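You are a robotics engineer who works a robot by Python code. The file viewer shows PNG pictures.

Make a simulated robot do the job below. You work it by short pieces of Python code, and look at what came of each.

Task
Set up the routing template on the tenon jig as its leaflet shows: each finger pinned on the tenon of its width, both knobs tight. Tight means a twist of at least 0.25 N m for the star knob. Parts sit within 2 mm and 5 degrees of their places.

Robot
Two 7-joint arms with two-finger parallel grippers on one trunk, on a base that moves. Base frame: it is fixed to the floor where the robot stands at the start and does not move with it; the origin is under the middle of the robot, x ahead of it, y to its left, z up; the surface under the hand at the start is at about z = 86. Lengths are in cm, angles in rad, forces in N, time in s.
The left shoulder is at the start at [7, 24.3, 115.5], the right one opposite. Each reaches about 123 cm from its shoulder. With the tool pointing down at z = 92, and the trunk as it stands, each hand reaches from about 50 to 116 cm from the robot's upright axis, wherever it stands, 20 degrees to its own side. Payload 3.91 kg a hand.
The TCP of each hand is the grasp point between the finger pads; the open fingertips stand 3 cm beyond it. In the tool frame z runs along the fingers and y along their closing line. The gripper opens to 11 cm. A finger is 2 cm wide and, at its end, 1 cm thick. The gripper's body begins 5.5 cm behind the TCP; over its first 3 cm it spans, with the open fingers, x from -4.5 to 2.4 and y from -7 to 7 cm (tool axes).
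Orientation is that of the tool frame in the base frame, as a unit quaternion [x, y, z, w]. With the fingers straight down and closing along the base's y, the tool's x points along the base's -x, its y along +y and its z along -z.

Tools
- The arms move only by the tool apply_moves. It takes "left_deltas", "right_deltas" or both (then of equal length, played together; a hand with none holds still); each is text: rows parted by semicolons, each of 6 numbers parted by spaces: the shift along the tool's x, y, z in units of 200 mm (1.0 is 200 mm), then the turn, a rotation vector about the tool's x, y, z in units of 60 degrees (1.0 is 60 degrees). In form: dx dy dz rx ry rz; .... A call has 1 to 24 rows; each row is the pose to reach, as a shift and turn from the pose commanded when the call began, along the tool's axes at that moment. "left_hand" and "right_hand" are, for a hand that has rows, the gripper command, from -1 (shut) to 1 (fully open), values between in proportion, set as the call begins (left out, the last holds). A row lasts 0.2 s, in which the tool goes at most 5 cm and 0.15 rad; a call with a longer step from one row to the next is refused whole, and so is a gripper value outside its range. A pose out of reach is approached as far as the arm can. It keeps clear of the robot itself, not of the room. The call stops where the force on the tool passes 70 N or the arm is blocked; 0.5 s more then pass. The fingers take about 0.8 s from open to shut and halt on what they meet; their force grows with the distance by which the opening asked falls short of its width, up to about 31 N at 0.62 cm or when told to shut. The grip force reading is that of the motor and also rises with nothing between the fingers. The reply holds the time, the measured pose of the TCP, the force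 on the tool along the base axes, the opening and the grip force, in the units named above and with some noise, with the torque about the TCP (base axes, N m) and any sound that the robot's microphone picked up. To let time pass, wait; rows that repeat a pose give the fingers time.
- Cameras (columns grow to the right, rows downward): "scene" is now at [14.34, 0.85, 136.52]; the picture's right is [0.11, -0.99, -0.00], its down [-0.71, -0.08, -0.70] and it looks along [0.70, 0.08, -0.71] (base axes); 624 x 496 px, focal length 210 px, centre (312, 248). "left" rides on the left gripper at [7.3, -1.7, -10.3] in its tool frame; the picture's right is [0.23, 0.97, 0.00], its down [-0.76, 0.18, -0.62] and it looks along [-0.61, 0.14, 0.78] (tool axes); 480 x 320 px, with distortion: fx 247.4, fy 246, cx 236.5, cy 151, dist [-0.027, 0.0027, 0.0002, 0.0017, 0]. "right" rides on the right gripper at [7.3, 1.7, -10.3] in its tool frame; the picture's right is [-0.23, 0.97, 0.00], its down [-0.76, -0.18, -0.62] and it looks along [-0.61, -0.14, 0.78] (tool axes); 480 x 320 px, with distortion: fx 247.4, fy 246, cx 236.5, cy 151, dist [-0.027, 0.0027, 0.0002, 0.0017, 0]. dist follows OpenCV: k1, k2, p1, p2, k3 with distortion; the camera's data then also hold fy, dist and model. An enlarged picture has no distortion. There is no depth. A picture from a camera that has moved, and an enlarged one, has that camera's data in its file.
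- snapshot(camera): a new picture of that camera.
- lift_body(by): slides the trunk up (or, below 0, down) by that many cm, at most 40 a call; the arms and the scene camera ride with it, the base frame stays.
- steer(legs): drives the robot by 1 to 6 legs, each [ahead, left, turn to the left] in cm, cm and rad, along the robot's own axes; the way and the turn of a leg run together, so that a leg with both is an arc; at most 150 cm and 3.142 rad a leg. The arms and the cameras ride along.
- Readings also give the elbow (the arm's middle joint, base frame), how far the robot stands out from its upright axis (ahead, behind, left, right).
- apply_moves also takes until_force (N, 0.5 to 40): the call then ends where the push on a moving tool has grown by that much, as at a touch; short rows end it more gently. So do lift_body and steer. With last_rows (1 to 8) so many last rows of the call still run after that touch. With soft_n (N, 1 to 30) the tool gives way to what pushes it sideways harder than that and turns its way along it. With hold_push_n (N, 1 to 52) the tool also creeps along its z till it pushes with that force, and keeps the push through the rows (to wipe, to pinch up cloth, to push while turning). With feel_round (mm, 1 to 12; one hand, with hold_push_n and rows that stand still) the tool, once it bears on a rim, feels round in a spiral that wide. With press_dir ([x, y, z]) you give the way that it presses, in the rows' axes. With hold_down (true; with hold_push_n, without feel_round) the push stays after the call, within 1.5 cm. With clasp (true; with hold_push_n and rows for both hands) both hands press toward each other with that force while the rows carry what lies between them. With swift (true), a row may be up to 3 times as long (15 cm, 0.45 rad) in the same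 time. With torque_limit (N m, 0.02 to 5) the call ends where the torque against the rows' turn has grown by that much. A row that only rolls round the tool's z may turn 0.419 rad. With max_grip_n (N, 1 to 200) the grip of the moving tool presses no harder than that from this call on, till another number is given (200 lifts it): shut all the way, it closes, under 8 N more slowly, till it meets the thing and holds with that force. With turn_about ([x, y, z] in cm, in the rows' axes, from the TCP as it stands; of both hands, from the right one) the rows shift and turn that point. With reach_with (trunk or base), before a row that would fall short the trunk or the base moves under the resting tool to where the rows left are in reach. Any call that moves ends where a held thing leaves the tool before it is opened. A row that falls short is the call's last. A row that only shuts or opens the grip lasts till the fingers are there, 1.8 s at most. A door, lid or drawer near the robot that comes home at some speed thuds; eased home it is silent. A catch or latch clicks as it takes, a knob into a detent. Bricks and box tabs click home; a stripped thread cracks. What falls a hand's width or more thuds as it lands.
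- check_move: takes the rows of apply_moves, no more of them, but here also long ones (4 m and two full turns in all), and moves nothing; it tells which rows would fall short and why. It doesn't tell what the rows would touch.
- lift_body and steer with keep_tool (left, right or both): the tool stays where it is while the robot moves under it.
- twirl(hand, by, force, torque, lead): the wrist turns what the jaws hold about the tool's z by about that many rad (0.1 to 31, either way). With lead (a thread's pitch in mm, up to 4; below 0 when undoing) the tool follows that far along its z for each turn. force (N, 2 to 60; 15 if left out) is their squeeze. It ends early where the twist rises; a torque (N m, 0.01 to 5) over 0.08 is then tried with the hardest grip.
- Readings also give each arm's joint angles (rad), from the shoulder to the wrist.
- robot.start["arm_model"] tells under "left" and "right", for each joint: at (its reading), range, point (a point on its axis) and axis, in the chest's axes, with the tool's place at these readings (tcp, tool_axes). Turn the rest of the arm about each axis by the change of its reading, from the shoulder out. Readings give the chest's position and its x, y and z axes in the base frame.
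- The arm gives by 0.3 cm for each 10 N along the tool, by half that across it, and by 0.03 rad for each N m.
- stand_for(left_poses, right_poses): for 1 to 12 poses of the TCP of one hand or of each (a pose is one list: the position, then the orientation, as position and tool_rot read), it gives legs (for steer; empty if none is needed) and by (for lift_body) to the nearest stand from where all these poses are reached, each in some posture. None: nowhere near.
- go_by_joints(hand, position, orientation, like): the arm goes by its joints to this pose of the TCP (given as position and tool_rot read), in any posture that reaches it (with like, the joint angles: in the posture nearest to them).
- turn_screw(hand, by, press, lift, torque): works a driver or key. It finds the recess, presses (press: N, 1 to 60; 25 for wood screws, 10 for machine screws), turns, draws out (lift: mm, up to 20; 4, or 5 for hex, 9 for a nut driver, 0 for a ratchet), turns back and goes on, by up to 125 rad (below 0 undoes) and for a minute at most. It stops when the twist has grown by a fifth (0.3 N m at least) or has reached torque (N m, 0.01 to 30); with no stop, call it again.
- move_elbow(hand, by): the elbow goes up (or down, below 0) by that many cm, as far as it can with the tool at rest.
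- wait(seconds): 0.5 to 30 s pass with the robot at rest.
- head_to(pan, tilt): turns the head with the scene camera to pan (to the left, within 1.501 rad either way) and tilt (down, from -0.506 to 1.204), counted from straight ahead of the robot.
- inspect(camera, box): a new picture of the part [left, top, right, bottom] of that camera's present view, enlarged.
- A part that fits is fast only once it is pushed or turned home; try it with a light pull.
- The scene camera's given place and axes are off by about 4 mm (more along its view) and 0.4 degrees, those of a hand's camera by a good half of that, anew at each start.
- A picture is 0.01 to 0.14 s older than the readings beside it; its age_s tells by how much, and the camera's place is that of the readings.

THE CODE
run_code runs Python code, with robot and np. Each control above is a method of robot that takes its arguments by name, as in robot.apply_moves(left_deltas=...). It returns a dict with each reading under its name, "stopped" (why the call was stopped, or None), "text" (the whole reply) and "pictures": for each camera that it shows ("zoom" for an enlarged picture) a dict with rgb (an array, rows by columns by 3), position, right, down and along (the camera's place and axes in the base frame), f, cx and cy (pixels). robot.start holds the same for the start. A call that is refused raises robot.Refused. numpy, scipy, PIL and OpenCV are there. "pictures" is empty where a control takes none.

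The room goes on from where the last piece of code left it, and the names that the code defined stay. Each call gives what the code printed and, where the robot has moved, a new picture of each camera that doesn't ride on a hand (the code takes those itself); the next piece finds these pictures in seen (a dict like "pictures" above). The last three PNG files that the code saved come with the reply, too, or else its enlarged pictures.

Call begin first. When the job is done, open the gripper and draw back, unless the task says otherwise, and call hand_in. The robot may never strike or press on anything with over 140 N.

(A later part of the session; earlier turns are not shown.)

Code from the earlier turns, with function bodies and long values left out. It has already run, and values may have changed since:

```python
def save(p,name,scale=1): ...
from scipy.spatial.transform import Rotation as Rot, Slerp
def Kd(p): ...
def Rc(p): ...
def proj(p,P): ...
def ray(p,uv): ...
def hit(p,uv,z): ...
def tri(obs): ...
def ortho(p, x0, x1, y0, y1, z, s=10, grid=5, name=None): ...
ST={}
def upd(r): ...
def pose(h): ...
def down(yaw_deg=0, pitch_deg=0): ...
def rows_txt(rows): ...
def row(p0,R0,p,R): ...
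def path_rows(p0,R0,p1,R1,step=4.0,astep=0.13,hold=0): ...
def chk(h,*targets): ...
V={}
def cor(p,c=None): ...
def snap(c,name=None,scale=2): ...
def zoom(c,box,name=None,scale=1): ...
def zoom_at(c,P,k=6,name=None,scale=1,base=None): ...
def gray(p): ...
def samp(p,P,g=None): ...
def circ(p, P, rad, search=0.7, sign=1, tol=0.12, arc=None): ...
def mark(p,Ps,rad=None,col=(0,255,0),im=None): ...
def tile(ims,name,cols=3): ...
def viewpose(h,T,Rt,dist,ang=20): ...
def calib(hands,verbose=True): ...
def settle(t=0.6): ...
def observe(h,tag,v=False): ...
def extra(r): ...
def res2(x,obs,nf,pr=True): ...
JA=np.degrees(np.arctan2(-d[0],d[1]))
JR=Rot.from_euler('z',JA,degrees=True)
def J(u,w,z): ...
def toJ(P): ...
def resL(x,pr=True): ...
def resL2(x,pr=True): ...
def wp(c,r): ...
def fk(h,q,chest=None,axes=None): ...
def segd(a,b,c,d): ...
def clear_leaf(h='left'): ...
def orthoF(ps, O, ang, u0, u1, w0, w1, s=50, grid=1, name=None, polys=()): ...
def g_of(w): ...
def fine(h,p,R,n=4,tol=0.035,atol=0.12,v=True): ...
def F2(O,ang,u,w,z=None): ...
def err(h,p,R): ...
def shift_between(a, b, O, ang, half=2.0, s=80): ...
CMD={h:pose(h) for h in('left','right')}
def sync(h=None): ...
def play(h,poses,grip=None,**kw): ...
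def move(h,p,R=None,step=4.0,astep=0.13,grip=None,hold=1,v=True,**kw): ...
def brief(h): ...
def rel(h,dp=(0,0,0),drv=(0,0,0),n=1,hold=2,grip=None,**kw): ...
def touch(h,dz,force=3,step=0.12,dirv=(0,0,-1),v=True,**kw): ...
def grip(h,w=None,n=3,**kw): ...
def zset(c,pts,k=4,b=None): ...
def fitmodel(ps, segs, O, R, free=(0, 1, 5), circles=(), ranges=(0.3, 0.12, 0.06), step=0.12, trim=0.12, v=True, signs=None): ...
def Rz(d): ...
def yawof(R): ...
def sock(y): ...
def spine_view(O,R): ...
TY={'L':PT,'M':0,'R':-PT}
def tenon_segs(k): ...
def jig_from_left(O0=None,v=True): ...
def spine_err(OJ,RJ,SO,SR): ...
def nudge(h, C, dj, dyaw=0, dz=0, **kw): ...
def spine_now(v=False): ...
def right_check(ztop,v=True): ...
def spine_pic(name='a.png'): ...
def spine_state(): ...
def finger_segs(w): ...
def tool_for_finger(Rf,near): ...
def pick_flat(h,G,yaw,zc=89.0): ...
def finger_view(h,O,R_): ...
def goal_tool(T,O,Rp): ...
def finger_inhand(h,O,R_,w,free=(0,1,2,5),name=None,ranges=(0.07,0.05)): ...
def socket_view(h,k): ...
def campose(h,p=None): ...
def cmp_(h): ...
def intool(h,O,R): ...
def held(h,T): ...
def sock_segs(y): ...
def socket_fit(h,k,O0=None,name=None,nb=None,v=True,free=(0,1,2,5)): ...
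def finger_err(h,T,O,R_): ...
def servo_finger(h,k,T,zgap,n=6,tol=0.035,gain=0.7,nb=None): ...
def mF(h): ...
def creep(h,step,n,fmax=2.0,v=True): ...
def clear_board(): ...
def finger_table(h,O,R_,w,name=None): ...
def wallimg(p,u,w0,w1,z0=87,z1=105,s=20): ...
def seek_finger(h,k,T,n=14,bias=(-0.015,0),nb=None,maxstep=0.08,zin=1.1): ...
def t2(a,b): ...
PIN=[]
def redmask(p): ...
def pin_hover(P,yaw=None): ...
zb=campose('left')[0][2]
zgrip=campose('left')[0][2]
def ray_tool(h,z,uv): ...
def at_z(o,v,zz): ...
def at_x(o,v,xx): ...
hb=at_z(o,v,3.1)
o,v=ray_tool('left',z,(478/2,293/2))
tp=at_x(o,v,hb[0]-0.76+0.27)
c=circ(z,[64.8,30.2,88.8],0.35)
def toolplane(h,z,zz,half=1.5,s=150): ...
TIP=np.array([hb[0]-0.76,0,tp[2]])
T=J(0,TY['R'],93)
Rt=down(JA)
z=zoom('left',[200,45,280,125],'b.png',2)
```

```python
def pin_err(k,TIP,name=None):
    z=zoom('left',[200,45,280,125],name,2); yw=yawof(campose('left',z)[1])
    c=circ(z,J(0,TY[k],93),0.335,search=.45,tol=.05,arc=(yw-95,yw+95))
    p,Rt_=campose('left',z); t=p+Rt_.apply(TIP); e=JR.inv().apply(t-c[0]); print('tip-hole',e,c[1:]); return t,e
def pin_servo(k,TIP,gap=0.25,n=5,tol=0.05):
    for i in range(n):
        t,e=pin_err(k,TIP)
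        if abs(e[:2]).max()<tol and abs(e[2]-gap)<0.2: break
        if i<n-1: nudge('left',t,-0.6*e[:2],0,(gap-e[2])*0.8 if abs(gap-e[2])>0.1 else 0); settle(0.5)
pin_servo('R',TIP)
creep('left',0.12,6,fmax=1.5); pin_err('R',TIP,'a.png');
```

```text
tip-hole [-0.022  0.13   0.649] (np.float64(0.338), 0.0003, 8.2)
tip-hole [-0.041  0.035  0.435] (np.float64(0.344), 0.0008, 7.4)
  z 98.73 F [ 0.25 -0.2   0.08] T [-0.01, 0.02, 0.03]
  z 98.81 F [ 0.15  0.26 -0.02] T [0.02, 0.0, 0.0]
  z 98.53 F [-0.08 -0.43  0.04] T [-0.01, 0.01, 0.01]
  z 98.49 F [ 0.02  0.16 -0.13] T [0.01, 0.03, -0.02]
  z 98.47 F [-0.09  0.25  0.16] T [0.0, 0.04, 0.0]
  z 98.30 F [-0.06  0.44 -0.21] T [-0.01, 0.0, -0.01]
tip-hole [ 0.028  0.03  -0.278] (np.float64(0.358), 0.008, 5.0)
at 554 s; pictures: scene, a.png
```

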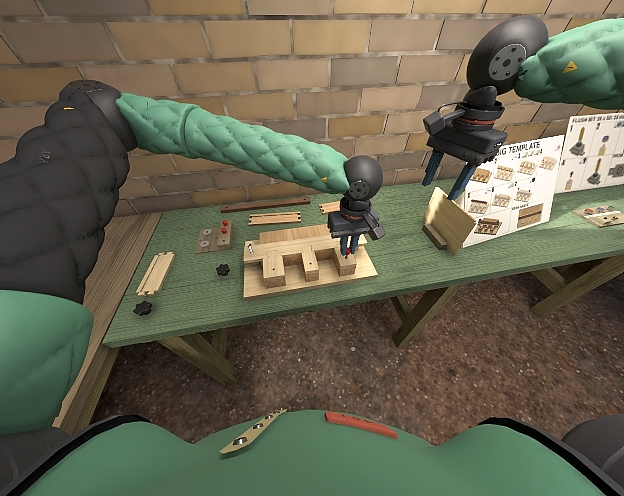

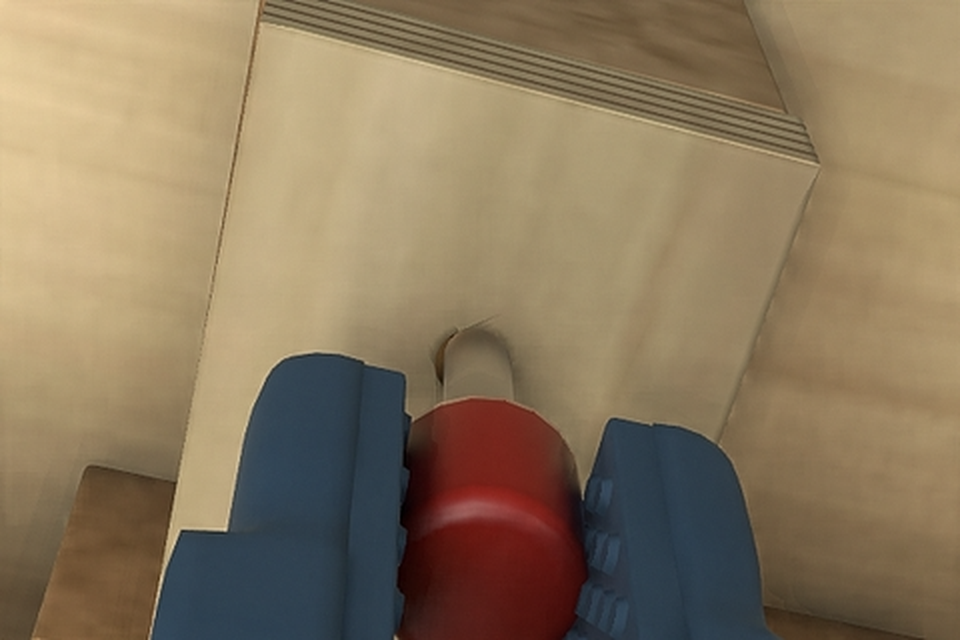

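```python
creep('left',0.15,20,fmax=5); zoom('left',[200,45,280,125],'a.png',2); print(brief('left'))
```

```text
z 98.22 F [ 0.35 -0.35 -0.35] T [0.0, 0.0, -0.02]
  z 98.00 F [0.53 0.22 0.2 ] T [-0.02, -0.05, -0.02]
  z 97.82 F [ 0.19  0.03 -0.07] T [-0.02, -0.02, -0.02]
  z 97.61 F [-0.65 -0.52  0.62] T [-0.06, 0.08, 0.0]
  z 97.73 F [-0.85 -0.37  3.07] T [0.01, 0.03, 0.0]
  z 97.35 F [ 2.58 -2.93  2.31] T [-0.14, -0.13, -0.04]
  z 97.33 F [ 3.51 -3.64  2.34] T [-0.21, -0.19, 0.04]
  z 97.21 F [ 0.32 -1.74  2.52] T [-0.07, 0.04, 0.01]
  z 97.08 F [-0.69 -0.94  4.56] T [-0.03, 0.08, 0.01]
  z 96.93 F [-0.52 -0.71  7.02] T [-0.02, 0.05, 0.02]
left p=[53.24 -9.63 97.05] rpy=[ 0.    0.   11.59] F=[0.1, -1.5, 7.2] T=[-0.02, 0.05, 0.02] w=1.42 g=31.2
at 565 s; pictures: scene, a.png
```

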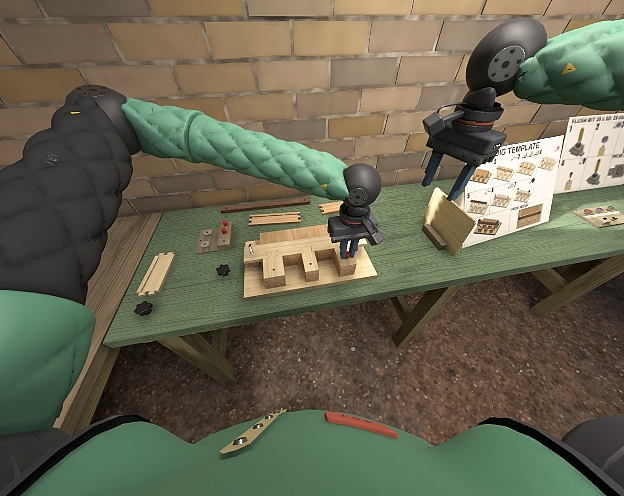

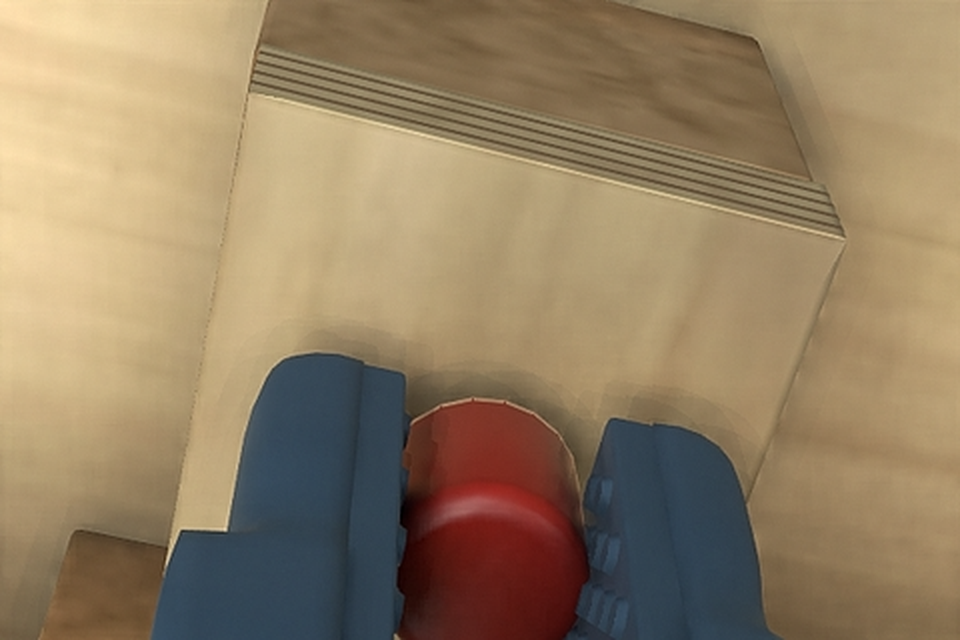

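```python
creep('left',0.15,10,fmax=16); zoom('left',[200,45,280,125],'a.png',2); print(brief('left'),extra(ST))
zoom_at('scene',J(0,TY['R'],94),name='b.png');
```

```text
z 96.88 F [-0.47 -0.23  8.29] T [-0.03, 0.05, 0.0]
  z 96.84 F [-0.84 -0.15 10.21] T [-0.02, 0.08, 0.01]
  z 96.59 F [-0.65 -0.06  7.94] T [-0.01, 0.07, 0.01]
  z 96.40 F [-0.27 -0.4   8.71] T [-0.05, 0.05, 0.0]
  z 96.27 F [ 2.25 -0.7   8.61] T [-0.02, -0.08, 0.02]
  z 96.22 F [-0.23 -0.46  8.29] T [-0.01, 0.11, -0.03]
  z 96.18 F [ 1.34 -0.71  8.39] T [0.0, -0.06, -0.03]
  z 96.06 F [-0.39  0.07 13.66] T [-0.02, 0.07, 0.01]
  z 96.04 F [-0.87  0.17 16.81] T [-0.01, 0.1, 0.01]
left p=[53.33 -9.61 96.18] rpy=[ 0.    0.   11.59] F=[0.6, 0.5, 16.2] T=[-0.01, 0.1, 0.01] w=1.42 g=31.0 []
at 575 s; pictures: scene, a.png, b.png
```

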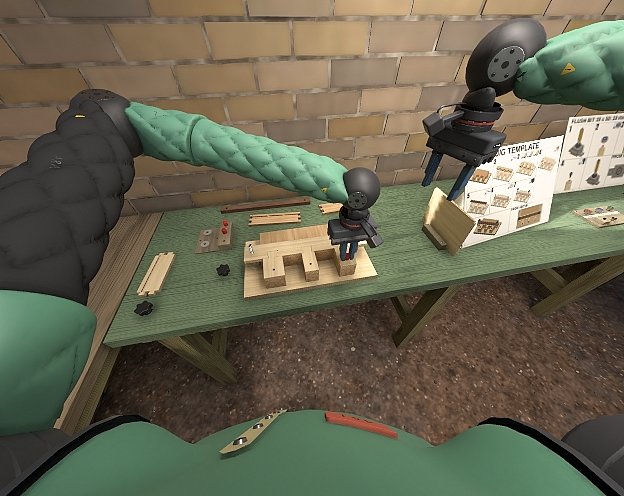

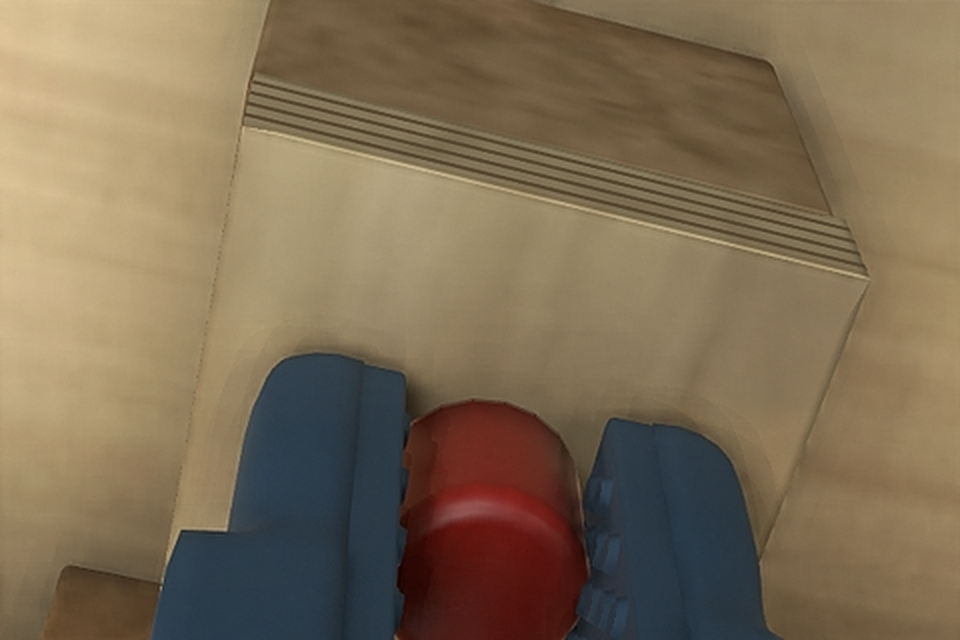

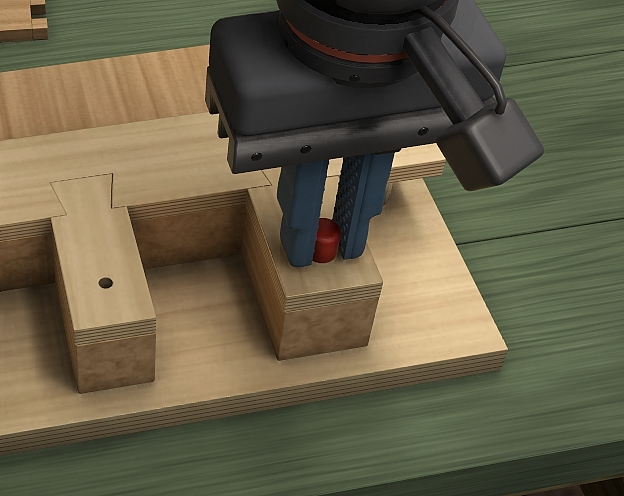

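```python
def release_pin():
    rel('left',[0,0,0.35]); grip('left',3.2,n=4); rel('left',[0,0,8],n=4)
def fetch_pin(P):
    move('left',[P[0],P[1],104],down(JA),v=False)
    z=pin_hover(P)
    # head top circle (far arc is a clean silhouette)
    c=circ(z,[P[0],P[1],90.4],0.765,search=.5,sign=0,tol=.06,arc=(JA-75,JA+75)); p=campose('left',z)[0]; e=JR.inv().apply(p-c[0]); print('tool-pin',e,c[1:])
    im=orthoF(z,c[0],JA,-2,2,-2,2,s=80,grid=.5)
    nudge('left',p,-np.clip(e[:2],-.3,.3)*0.8); touch('left',2.0,force=4,step=0.2)
    if not ST['stopped']: touch('left',1.7,force=3)
    zb=campose('left')[0][2]; print('block touch',zb); assert 91.4<zb<92.0
    rel('left',[0,0,0.25]); grip('left',None,n=5); print(campose('left')[0][2])
    rel('left',[0,0,4],n=12,hold=2,until_force=12); print(brief('left')); settle()
    z=zoom('left',[200,45,280,125]); tile([im,toolplane('left',z,3.1),toolplane('left',z,5.6)],'a.png'); return z
release_pin(); z=fetch_pin(PIN[1])
```

```text
grip left p=[53.35 -9.59 96.16] rpy=[ 0.1  -0.13 11.59] F=[-0.1, -0.1, -0.1] T=[0.01, 0.0, 0.04] w=3.23 g=0.1 []
tool [-0.038 -0.011  4.423]
tool-pin [-0.211 -0.055  4.581] (np.float64(0.764), 0.0038, 4.2)
touch left p=[69.04 31.15 93.2 ] rpy=[ 0.24  0.09 11.14] F=[-0.3, 0.1, 0.5] T=[-0.02, -0.03, -0.02] w=3.02 g=0.0
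touch left p=[68.97 31.19 91.8 ] rpy=[ 0.24  0.09 11.14] F=[-0.3, -0.7, 1.3] T=[-0.05, -0.05, -0.01] w=3.01 g=0.1 STOP: stopped in row 14 (left hand): the force on the tool changed by as much as was asked; the 
block touch 91.62040764397197
grip left p=[69.06 31.23 91.85] rpy=[ 0.13  0.1  11.14] F=[-0.8, -0.5, 0.2] T=[-0.05, -0.03, -0.01] w=1.44 g=31.1 []
91.97021943983412
left p=[69.05 31.23 95.97] rpy=[ 0.13  0.1  11.14] F=[-0.4, -0.3, 0.1] T=[-0.02, 0.02, 0.02] w=1.44 g=31.0
at 598 s; pictures: scene, a.png
```

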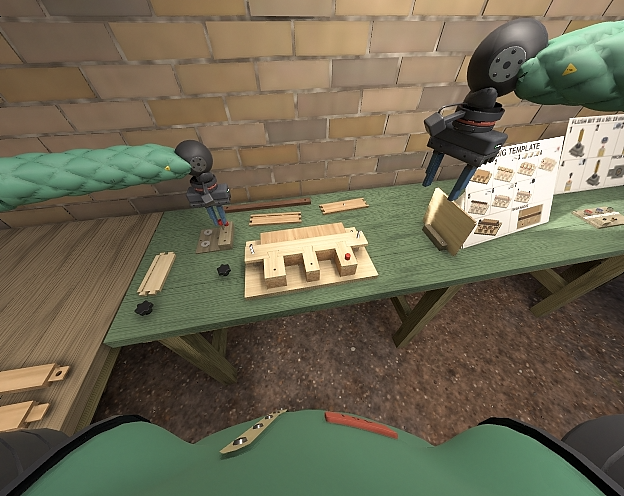

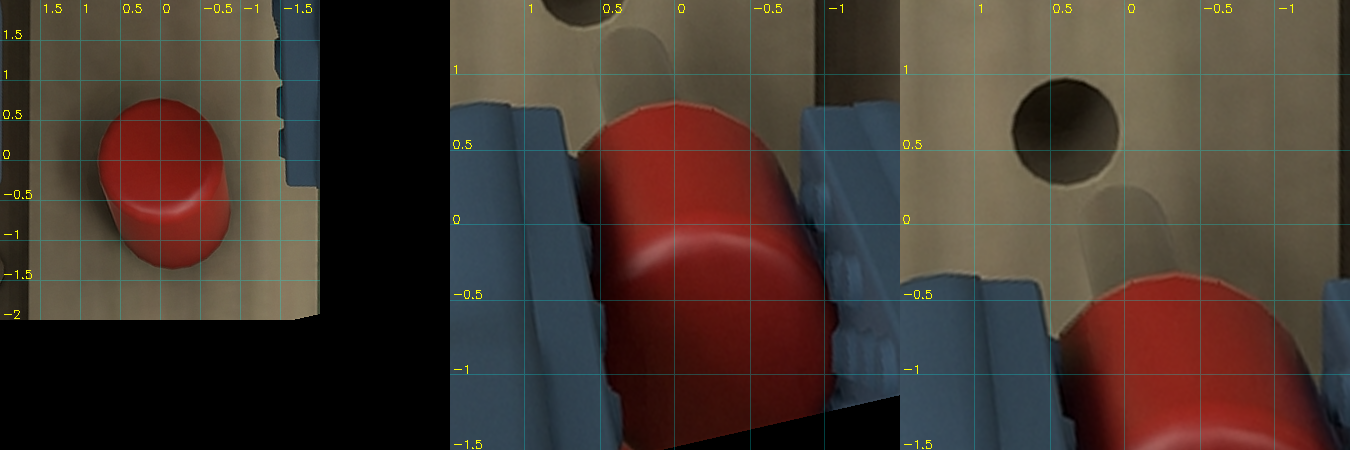

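```python
def place_pin(k,TIP):
    p=CMD['left'][0]; move('left',[p[0],p[1],104],step=3,v=False)
    T=J(0,TY[k],93); Rt=down(JA)
    move('left',T+[0,0,11],Rt,v=False); move('left',T+[0,0,0.8]-Rt.apply(TIP),Rt,step=1.5,until_force=4); settle()
    pin_servo(k,TIP,n=6)
    for i in range(10):
        hitb=creep('left',0.12,1,fmax=1.5); zc=campose('left')[0][2]
        if zc<97.95: return True
        if hitb:
            t,e=pin_err(k,TIP,'a.png'); print('contact on rim'); return False
    return None
TIP=np.array([-0.02,0,5.6])
ok=place_pin('M',TIP); print(ok)
if ok: creep('left',0.15,20,fmax=15)
zoom('left',[200,45,280,125],'a.png',2); print(brief('left'))
```

```text
left p=[51.31  0.4  99.5 ] rpy=[-0.23  0.02 11.59] F=[0.2, 0.6, -0.2] T=[-0.02, 0.01, 0.0] w=1.43 g=30.9
tip-hole [-0.151 -0.182  0.813] (np.float64(0.338), 0.0003, 9.7)
tip-hole [-0.027 -0.1    0.41 ] (np.float64(0.338), 0.0005, 9.0)
tip-hole [-0.138 -0.046  0.279] (np.float64(0.37), 0.0051, 7.1)
tip-hole [-0.038  0.037  0.116] (np.float64(0.354), 0.0044, 7.4)
  z 98.64 F [-0.29 -0.17 -0.56] T [-0.02, -0.04, -0.02]
  z 98.64 F [ 0.09  0.32 -0.02] T [0.01, 0.03, -0.04]
  z 98.57 F [-0.09 -0.32 -0.24] T [-0.01, 0.03, -0.02]
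  z 98.24 F [-0.03 -0.19  0.13] T [-0.01, 0.0, 0.0]
  z 98.23 F [0.11 0.   0.09] T [-0.01, -0.01, 0.0]
  z 98.21 F [-0.45 -0.25  0.53] T [-0.01, -0.03, 0.0]
  z 97.84 F [-0.04 -0.1   0.  ] T [-0.01, 0.0, -0.01]
True
  z 97.85 F [ 0.07 -2.98  0.76] T [-0.22, -0.01, -0.03]
  z 97.81 F [-0.33 -4.24  2.4 ] T [-0.22, 0.01, 0.02]
  z 97.63 F [-2.56 -4.08  2.14] T [-0.23, 0.14, 0.02]
  z 97.46 F [-1.04 -1.49  2.73] T [-0.11, 0.06, -0.01]
  z 97.29 F [-1.15 -0.49  2.65] T [-0.04, 0.09, -0.02]
  z 97.24 F [-1.2  -3.42  2.58] T [-0.19, 0.05, 0.05]
  z 97.24 F [-0.46 -3.99  3.06] T [-0.22, 0.02, -0.01]
  z 96.96 F [-0.29 -4.37  5.52] T [-0.22, 0.01, 0.02]
  z 96.91 F [-0.46 -3.94  6.83] T [-0.2, 0.04, -0.01]
  z 96.90 F [-0.71 -3.79 10.51] T [-0.19, 0.04, 0.01]
  z 96.62 F [-0.98 -3.99  8.25] T [-0.17, 0.03, 0.01]
  z 96.37 F [-0.7  -4.17  7.65] T [-0.19, 0.08, 0.03]
  z 96.16 F [-0.92 -4.34  8.19] T [-0.13, 0.01, -0.02]
  z 96.04 F [-0.8  -6.87  9.  ] T [-0.26, -0.01, 0.01]
  z 96.10 F [-0.61 -4.94 11.7 ] T [-0.16, 0.05, 0.03]
  z 96.10 F [-0.98 -6.53 16.87] T [-0.22, 0.05, -0.02]
left p=[51.53  0.59 96.22] rpy=[-0.46  0.05 11.71] F=[-1.6, -6.2, 16.6] T=[-0.22, 0.05, -0.02] w=1.38 g=30.9
at 633 s; pictures: scene, a.png
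```

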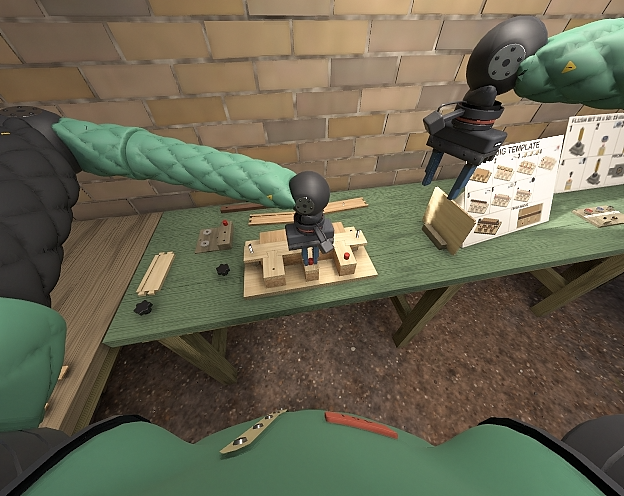

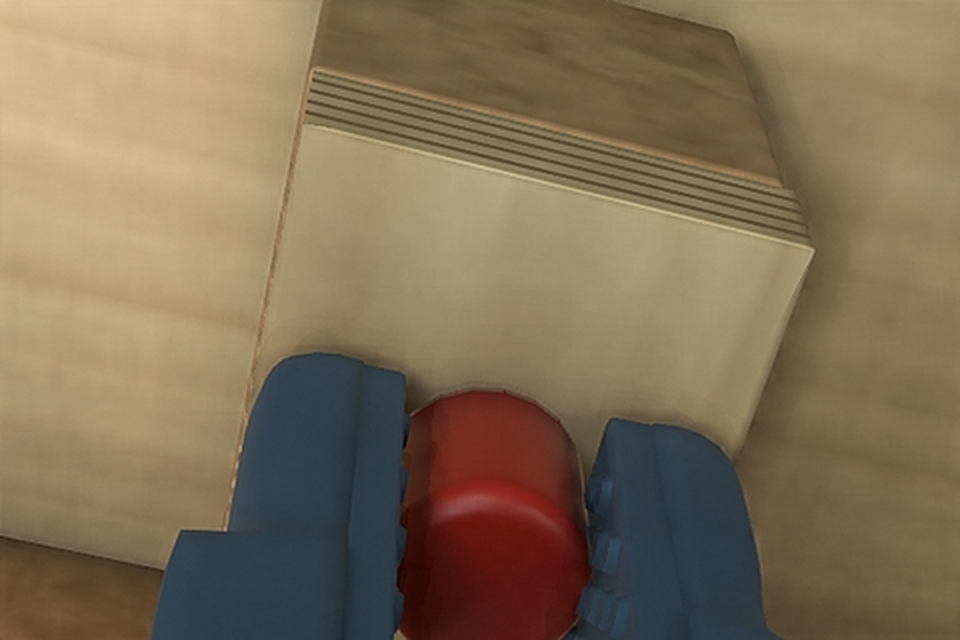

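```python
rel('left',[0,-0.12,0]); release_pin(); z=fetch_pin(PIN[2])
```

```text
grip left p=[51.41  0.63 96.3 ] rpy=[ 0.22 -0.14 11.59] F=[0.3, 0.5, -0.8] T=[0.03, 0.01, -0.01] w=3.23 g=0.0 []
tool [-0.008  0.273  4.377]
tool-pin [-0.179  0.336  4.507] (np.float64(0.77), 0.0004, 5.3)
touch left p=[73.   31.67 93.1 ] rpy=[ 0.24  0.09 11.14] F=[-0.1, 0.4, 0.0] T=[0.0, 0.01, 0.02] w=3.03 g=0.0
touch left p=[73.02 31.64 91.78] rpy=[-0.13 -0.1  11.25] F=[0.9, 0.3, 1.4] T=[0.02, 0.0, 0.01] w=3.02 g=0.1 STOP: stopped in row 13 (left hand): the force on the tool changed by as much as was asked; the 
block touch 91.71615004199518
grip left p=[72.94 31.56 92.06] rpy=[ 0.    0.   11.25] F=[-0.3, 0.0, -0.4] T=[0.01, 0.01, 0.04] w=1.42 g=31.4 []
91.99542606079824
left p=[72.91 31.7  96.1 ] rpy=[ 0.    0.   11.25] F=[0.3, 0.5, -0.1] T=[0.01, 0.02, -0.01] w=1.42 g=31.4
at 655 s; pictures: scene, a.png
```

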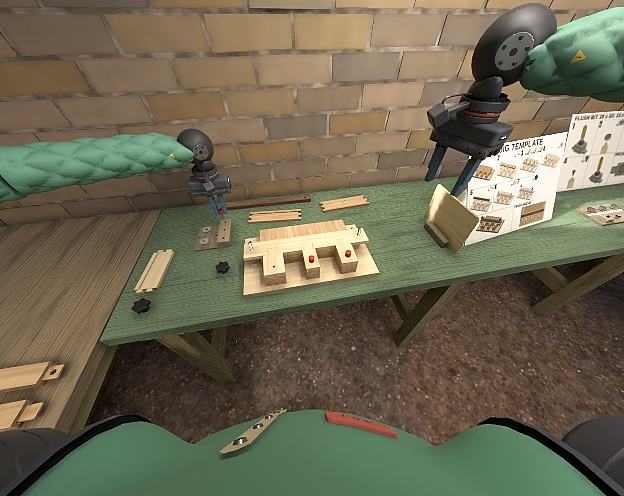

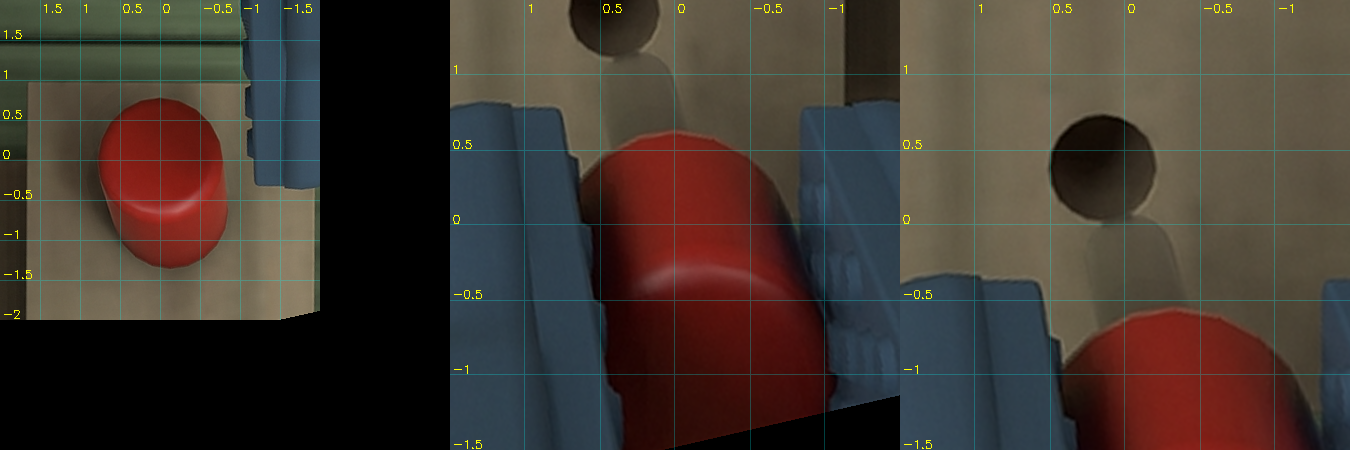

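```python
TIP=np.array([-0.20,0.04,5.6])
ok=place_pin('L',TIP); print(ok)
if ok: creep('left',0.15,20,fmax=15)
zoom('left',[200,45,280,125],'a.png',2); print(brief('left'))
```

```text
left p=[49.13 10.42 99.37] rpy=[-0.13 -0.1  11.71] F=[0.0, -0.1, -0.3] T=[0.02, -0.02, -0.01] w=1.42 g=30.7
tip-hole [-0.163 -0.185  0.731] (np.float64(0.338), 0.0004, 7.8)
tip-hole [-0.127 -0.07   0.387] (np.float64(0.346), 0.0041, 7.1)
tip-hole [ 0.016 -0.079  0.248] (np.float64(0.337), 0.0006, 7.7)
tip-hole [-0.059  0.046  0.334] (np.float64(0.34), 0.0044, 7.4)
tip-hole [-0.057  0.045  0.334] (np.float64(0.341), 0.0008, 7.2)
tip-hole [-0.047  0.052  0.324] (np.float64(0.341), 0.0037, 7.4)
  z 98.74 F [ 0.04  0.   -0.08] T [-0.02, 0.02, -0.01]
  z 98.64 F [-0.02  0.11 -0.3 ] T [0.04, 0.03, 0.02]
  z 98.58 F [0.03 0.33 0.11] T [-0.05, -0.01, 0.01]
  z 98.36 F [-0.12  0.02 -0.37] T [-0.03, 0.01, 0.0]
  z 98.41 F [0.06 0.06 0.22] T [0.02, -0.02, 0.0]
  z 98.35 F [ 0.19  0.06 -0.12] T [-0.01, 0.0, 0.0]
  z 98.12 F [0.2  0.09 0.16] T [0.04, 0.02, -0.03]
  z 98.05 F [0.24 0.44 0.08] T [-0.02, 0.01, 0.01]
  z 97.75 F [-0.97  1.18  1.22] T [0.07, 0.06, -0.03]
True
  z 97.69 F [-0.61  0.19  2.73] T [0.01, 0.06, -0.01]
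  z 97.55 F [-0.57  2.46  2.72] T [0.15, 0.04, 0.01]
  z 97.28 F [-0.3   2.08  2.33] T [0.12, 0.05, 0.01]
  z 97.26 F [2.27 3.08 2.51] T [0.2, -0.13, -0.01]
  z 97.10 F [2.22 3.16 3.32] T [0.16, -0.12, 0.02]
  z 97.06 F [2.82 3.32 5.  ] T [0.16, -0.17, -0.02]
  z 96.98 F [2.06 1.22 6.58] T [0.03, -0.1, 0.02]
  z 97.06 F [1.83 2.78 7.24] T [0.15, -0.14, 0.0]
  z 96.94 F [1.65 0.72 8.91] T [0.04, -0.1, 0.02]
  z 96.89 F [ 1.51  1.35 10.77] T [0.05, -0.09, 0.03]
  z 96.53 F [1.72 2.88 7.72] T [0.11, -0.11, 0.03]
  z 96.48 F [-0.59  3.14  8.19] T [0.14, 0.05, 0.04]
  z 96.29 F [-1.    0.76  7.99] T [0.0, 0.02, -0.02]
  z 96.09 F [-0.48  2.48  8.56] T [0.11, 0.03, -0.05]
  z 96.01 F [-1.07  0.78 14.89] T [0.0, 0.0, 0.02]
  z 96.17 F [ 1.86  0.27 17.39] T [0.03, -0.09, -0.04]
left p=[49.16 10.73 96.18] rpy=[-0.27 -0.43 11.59] F=[2.0, 0.7, 17.4] T=[0.03, -0.09, -0.04] w=1.42 g=31.0
at 696 s; pictures: scene, a.png
```

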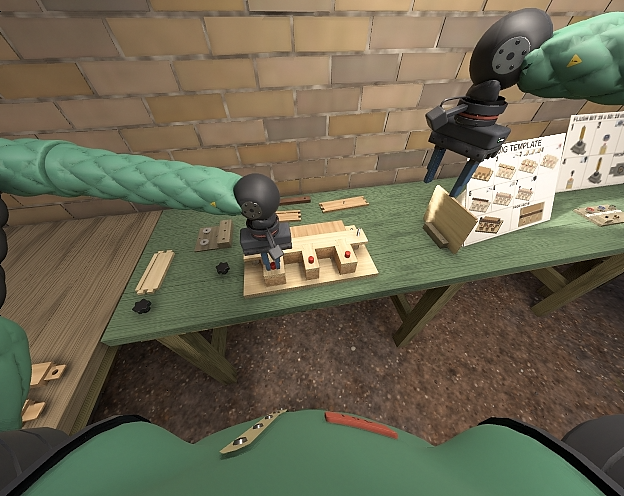

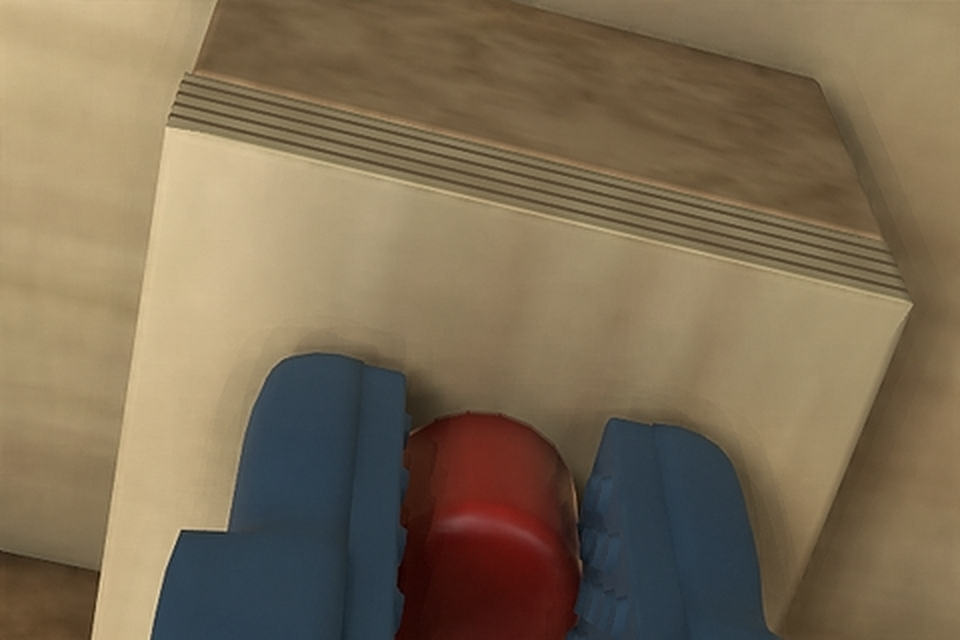

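```python
release_pin()
move('left',[62,14,112],down(JA+45)); move('left',J(33,-2,112),down(JA+90),grip=1); settle()
b=snap('left','a.png'); B1=b
move('left',J(33,14,112),down(JA+90)); settle(); B2=snap('left')
orthoF([B2,B1],J(0,0,87.3),JA,24,47,-12,36,s=28,grid=2,name='b.png');
a=zoom_at('scene',J(0,0,94),k=4.5,name='c.png',scale=1.5)
```

```text
grip left p=[49.2  10.75 96.19] rpy=[ 0.    0.   11.71] F=[0.1, -0.4, 1.1] T=[-0.02, -0.01, 0.01] w=3.20 g=0.0 []
left p=[ 62.12  13.88 111.94] rpy=[ 0.1  -0.05 55.95] F=[0.7, -0.9, -0.5] T=[0.03, -0.03, -0.02] w=3.20 g=0.0
left p=[ 84.03   5.29 112.36] rpy=[ -0.02  -0.16 101.61] F=[-0.3, 0.4, 0.5] T=[0.0, -0.01, -0.06] w=11.01 g=0.0
left p=[ 80.7   20.99 111.87] rpy=[  0.07  -0.09 101.61] F=[0.5, 0.8, 0.3] T=[0.01, 0.01, 0.02] w=11.01 g=0.0
at 707 s; pictures: scene, a.png, b.png, c.png
```

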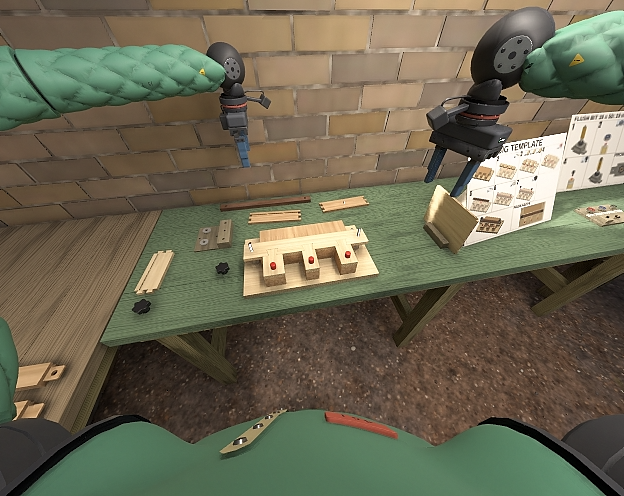

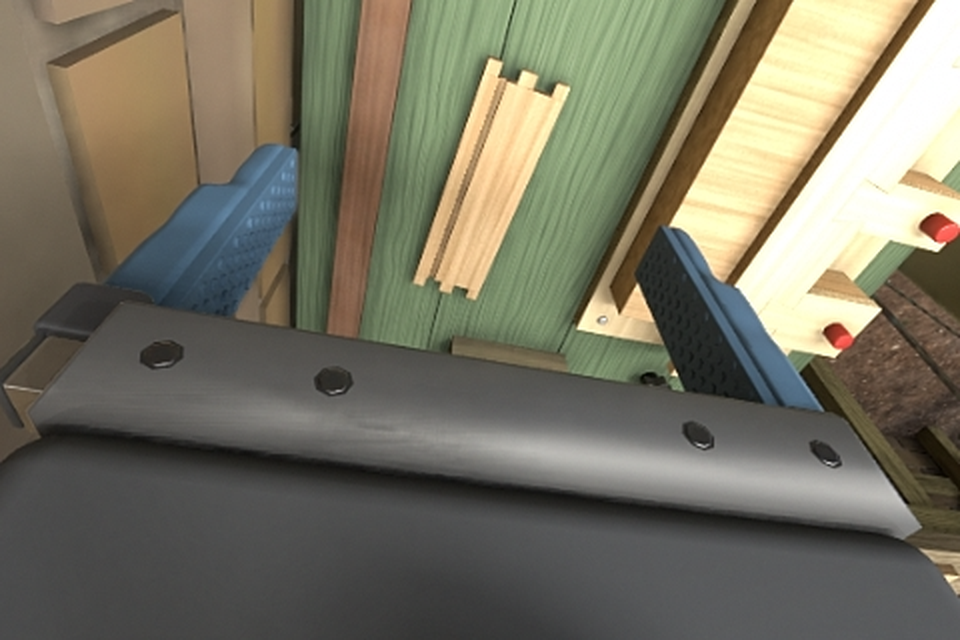

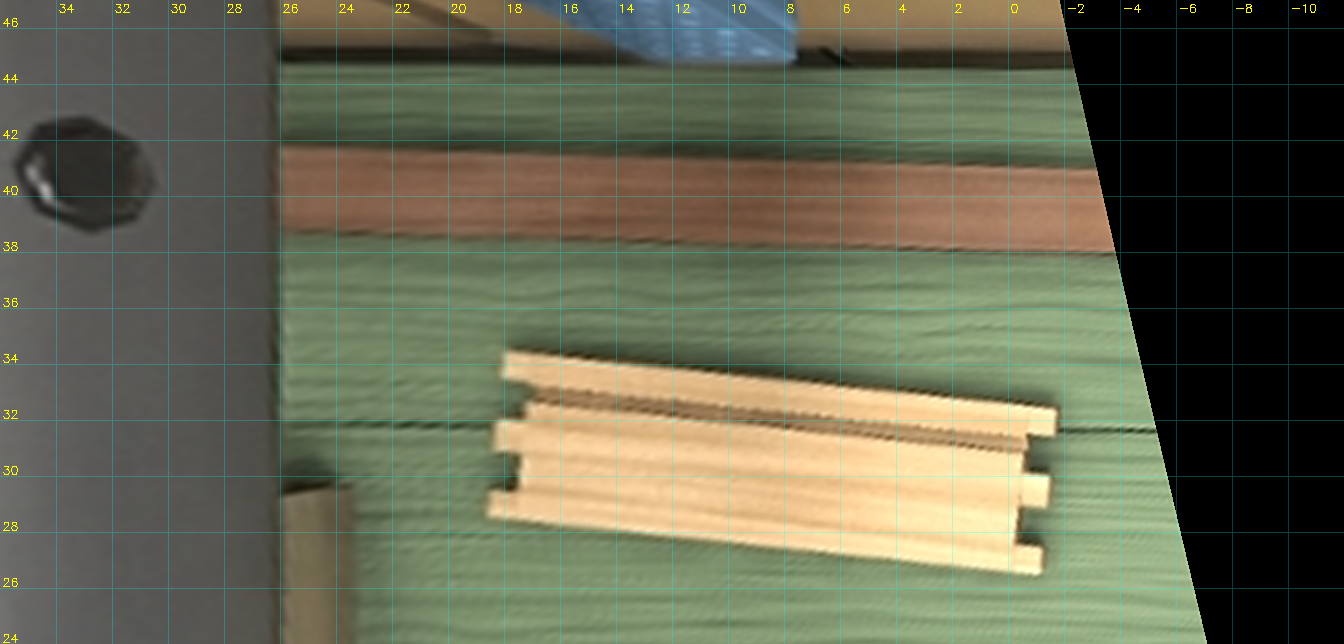

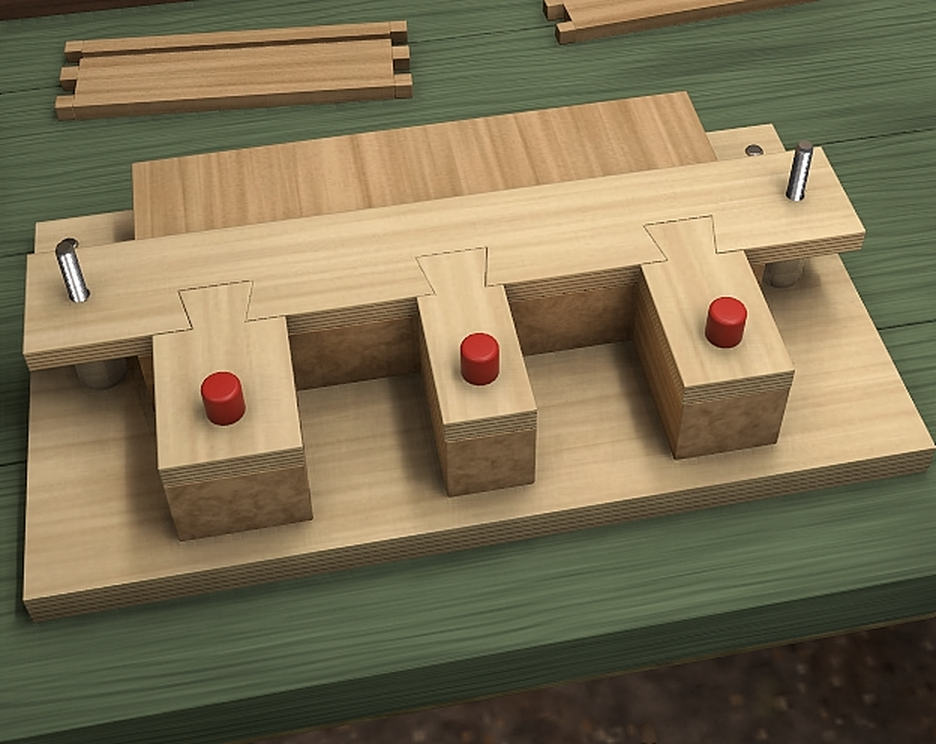

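```python
for uv in [(122,302),(838,415),(28,412),(920,527)]:
    o,v=ray_tool('left',B2,np.array(uv)/2); print(at_z(o,v,-5.5),at_x(o,v,2.0),at_x(o,v,2.4))
tile([wallimg(q,45.1,-8,24,87,103) for q in (B1,B2)]+[wallimg(cor(dict(V['l0'],cam='left')),45.1,-8,24,87,103),wallimg(cor(dict(V['l1'],cam='left')),45.1,-8,24,87,103)],'a.png',2)
z2=zoom_at('left',J(40,28,87.3),k=5); cL=circ(z2,J(40.3,27.5,87.3),.435,search=1.2); print(toJ(cL[0]),cL[1:])
move('left',J(35,-10,106),down(JA+90),grip=g_of(5)); settle(); B3=snap('left'); z3=zoom_at('left',J(39.5,-5,87.3),k=4)
cR=circ(z3,J(39.4,-4.8,87.3),.435,search=1.2); print(toJ(cR[0]),cR[1:],np.linalg.norm(cL[0]-cR[0]))
tile([np.asarray(z2['rgb']),np.asarray(z3['rgb'])],'b.png')
orthoF([B3,z3],cR[0],JA,-4,4,-4,14,s=60,name='c.png');
```

```text
[ 1.979 -5.627 -5.5  ] [ 2.    -5.611 -5.521] [ 2.4   -5.318 -5.926]
[ 2.081  5.634 -5.5  ] [ 2.     5.752 -5.417] [ 2.4    5.166 -5.829]
[-1.011 -7.783 -5.5  ] [ 2.    -5.589 -7.43 ] [ 2.4   -5.298 -7.687]
[-0.923 10.133 -5.5  ] [ 2.     5.814 -7.394] [ 2.4    5.223 -7.653]
[40.102 27.849 87.3  ] (np.float64(0.482), 0.0046, 5.3)
left p=[ 87.61  -2.39 106.03] rpy=[ -0.15   0.18 101.28] F=[-0.6, -0.4, -0.1] T=[-0.02, -0.02, 0.01] w=4.98 g=0.1
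[39.165 -4.783 87.3  ] (np.float64(0.483), 0.0051, 5.3) 32.645276818641214
at 709 s; pictures: scene, a.png, b.png, c.png
```

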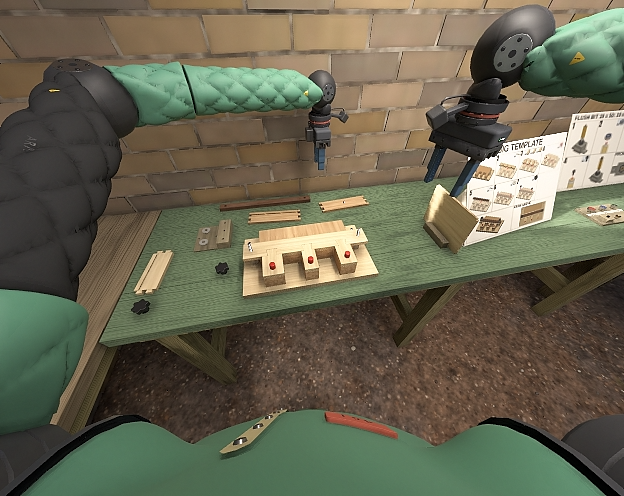

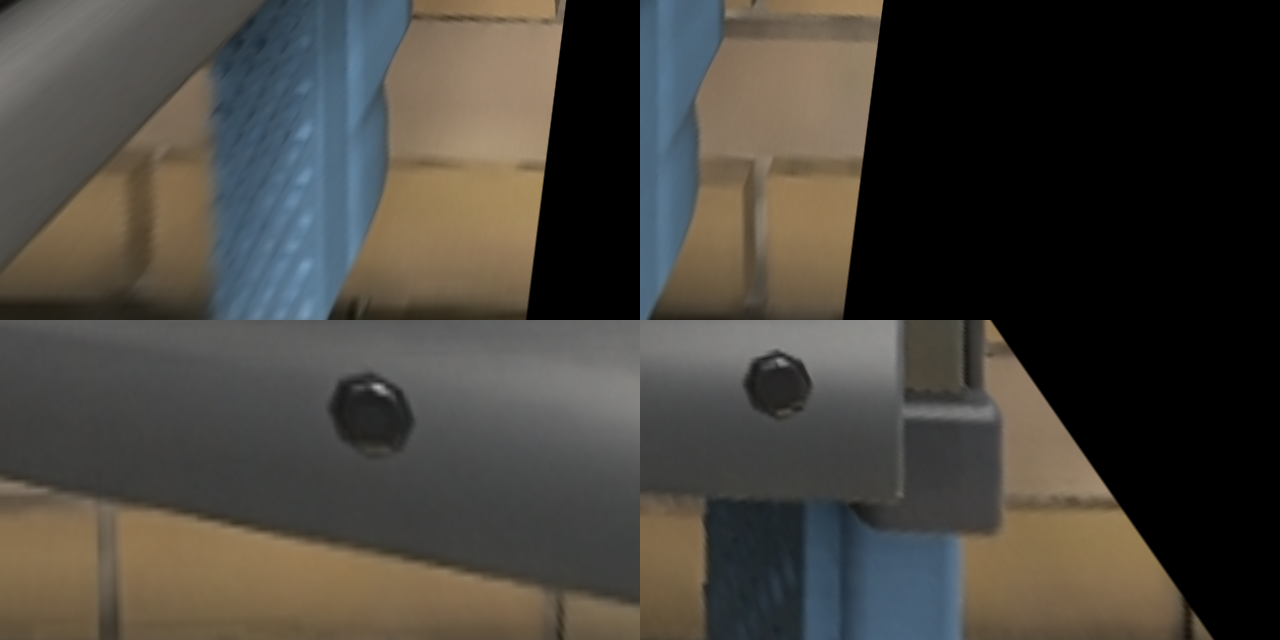

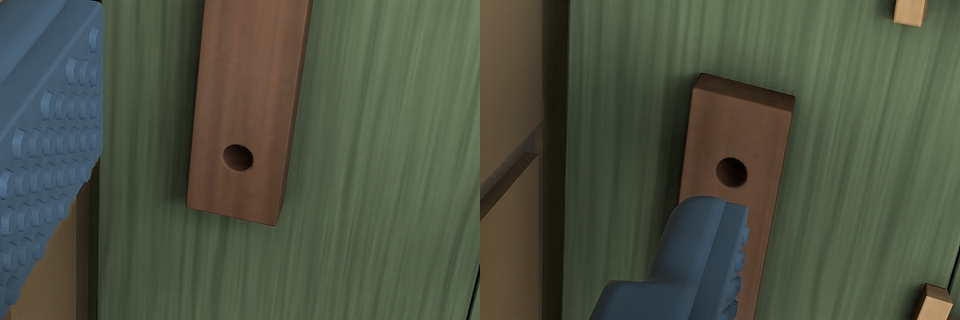

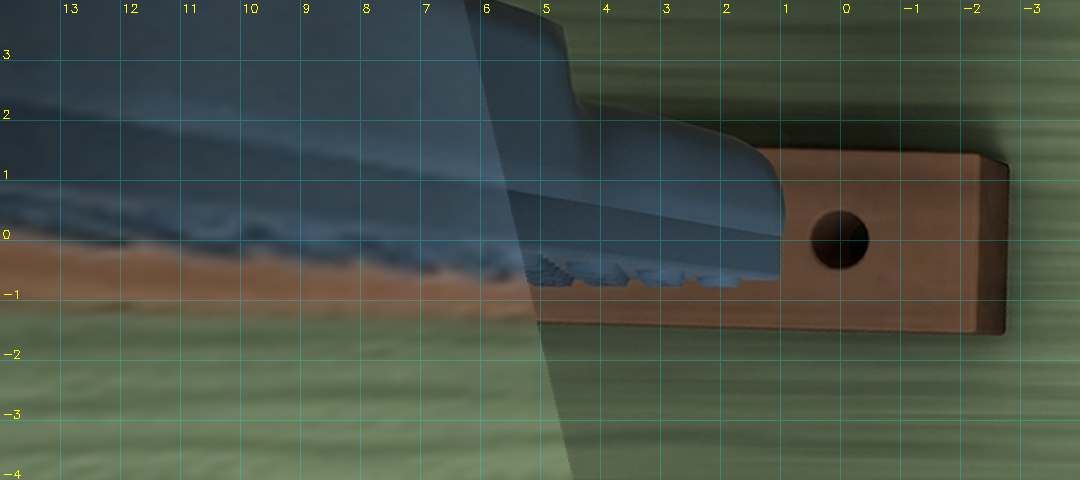

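```python
BY=JA-1.64; BC=J(39.62,11.43,87.5)
def lean(deg): return Rot.from_rotvec(Rz(BY).apply([0,-1,0])*np.radians(deg))*down(BY+90)
Rl=lean(10); print('tool z in jig axes',JR.inv().apply(Rl.apply([0,0,1])))
def tip_pose(P,Rt): return np.array(P)-Rt.apply([0,0,3.0])
move('left',tip_pose(J(36,11.43,100),Rl),Rl,grip=g_of(4.2))
move('left',tip_pose(np.r_[BC[:2],93],Rl),Rl,step=1.2,until_force=5)
move('left',tip_pose(np.r_[BC[:2],89],Rl),Rl,step=0.8,until_force=4); settle()
b=snap('left','a.png'); zs=zset('left',[BC+Rz(BY).apply([0,-3,0]),BC+Rz(BY).apply([0,6,0])],k=3,b=b)
BW=1.47
O,R_,E=fitmodel(zs,[((BW,-4),(BW,1)),((-BW,1),(-BW,-4)),((BW,5),(BW,8))],BC,Rz(BY),free=(0,5),ranges=(.3,.1,.06)); print(toJ(O),yawof(R_)-JA,toJ(campose('left')[0]+Rl.apply([0,0,3])))
zoom_at('scene',BC+[0,0,12],k=4,name='b.png');
```

```text
tool z in jig axes [ 0.174 -0.005 -0.985]
left p=[ 83.81  18.39 103.01] rpy=[-10.17   0.17 100.17] F=[-0.7, -0.2, -0.7] T=[-0.03, -0.03, 0.0] w=4.18 g=0.1
left p=[87.24 19.5  96.04] rpy=[-10.09   0.19  99.52] F=[-0.4, 0.0, -0.3] T=[0.0, 0.01, 0.0] w=4.18 g=0.1
left p=[87.24 19.57 91.94] rpy=[-10.09   0.19  99.52] F=[0.6, -0.2, 0.0] T=[-0.01, 0.05, -0.01] w=4.18 g=0.0
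fit n=103 med=0.006 per edge [0.006, 0.009, 0.001]
[39.525 11.433 87.5  ] -1.5582744411092477 [39.464 11.602 88.991]
at 718 s; pictures: scene, a.png, b.png
```

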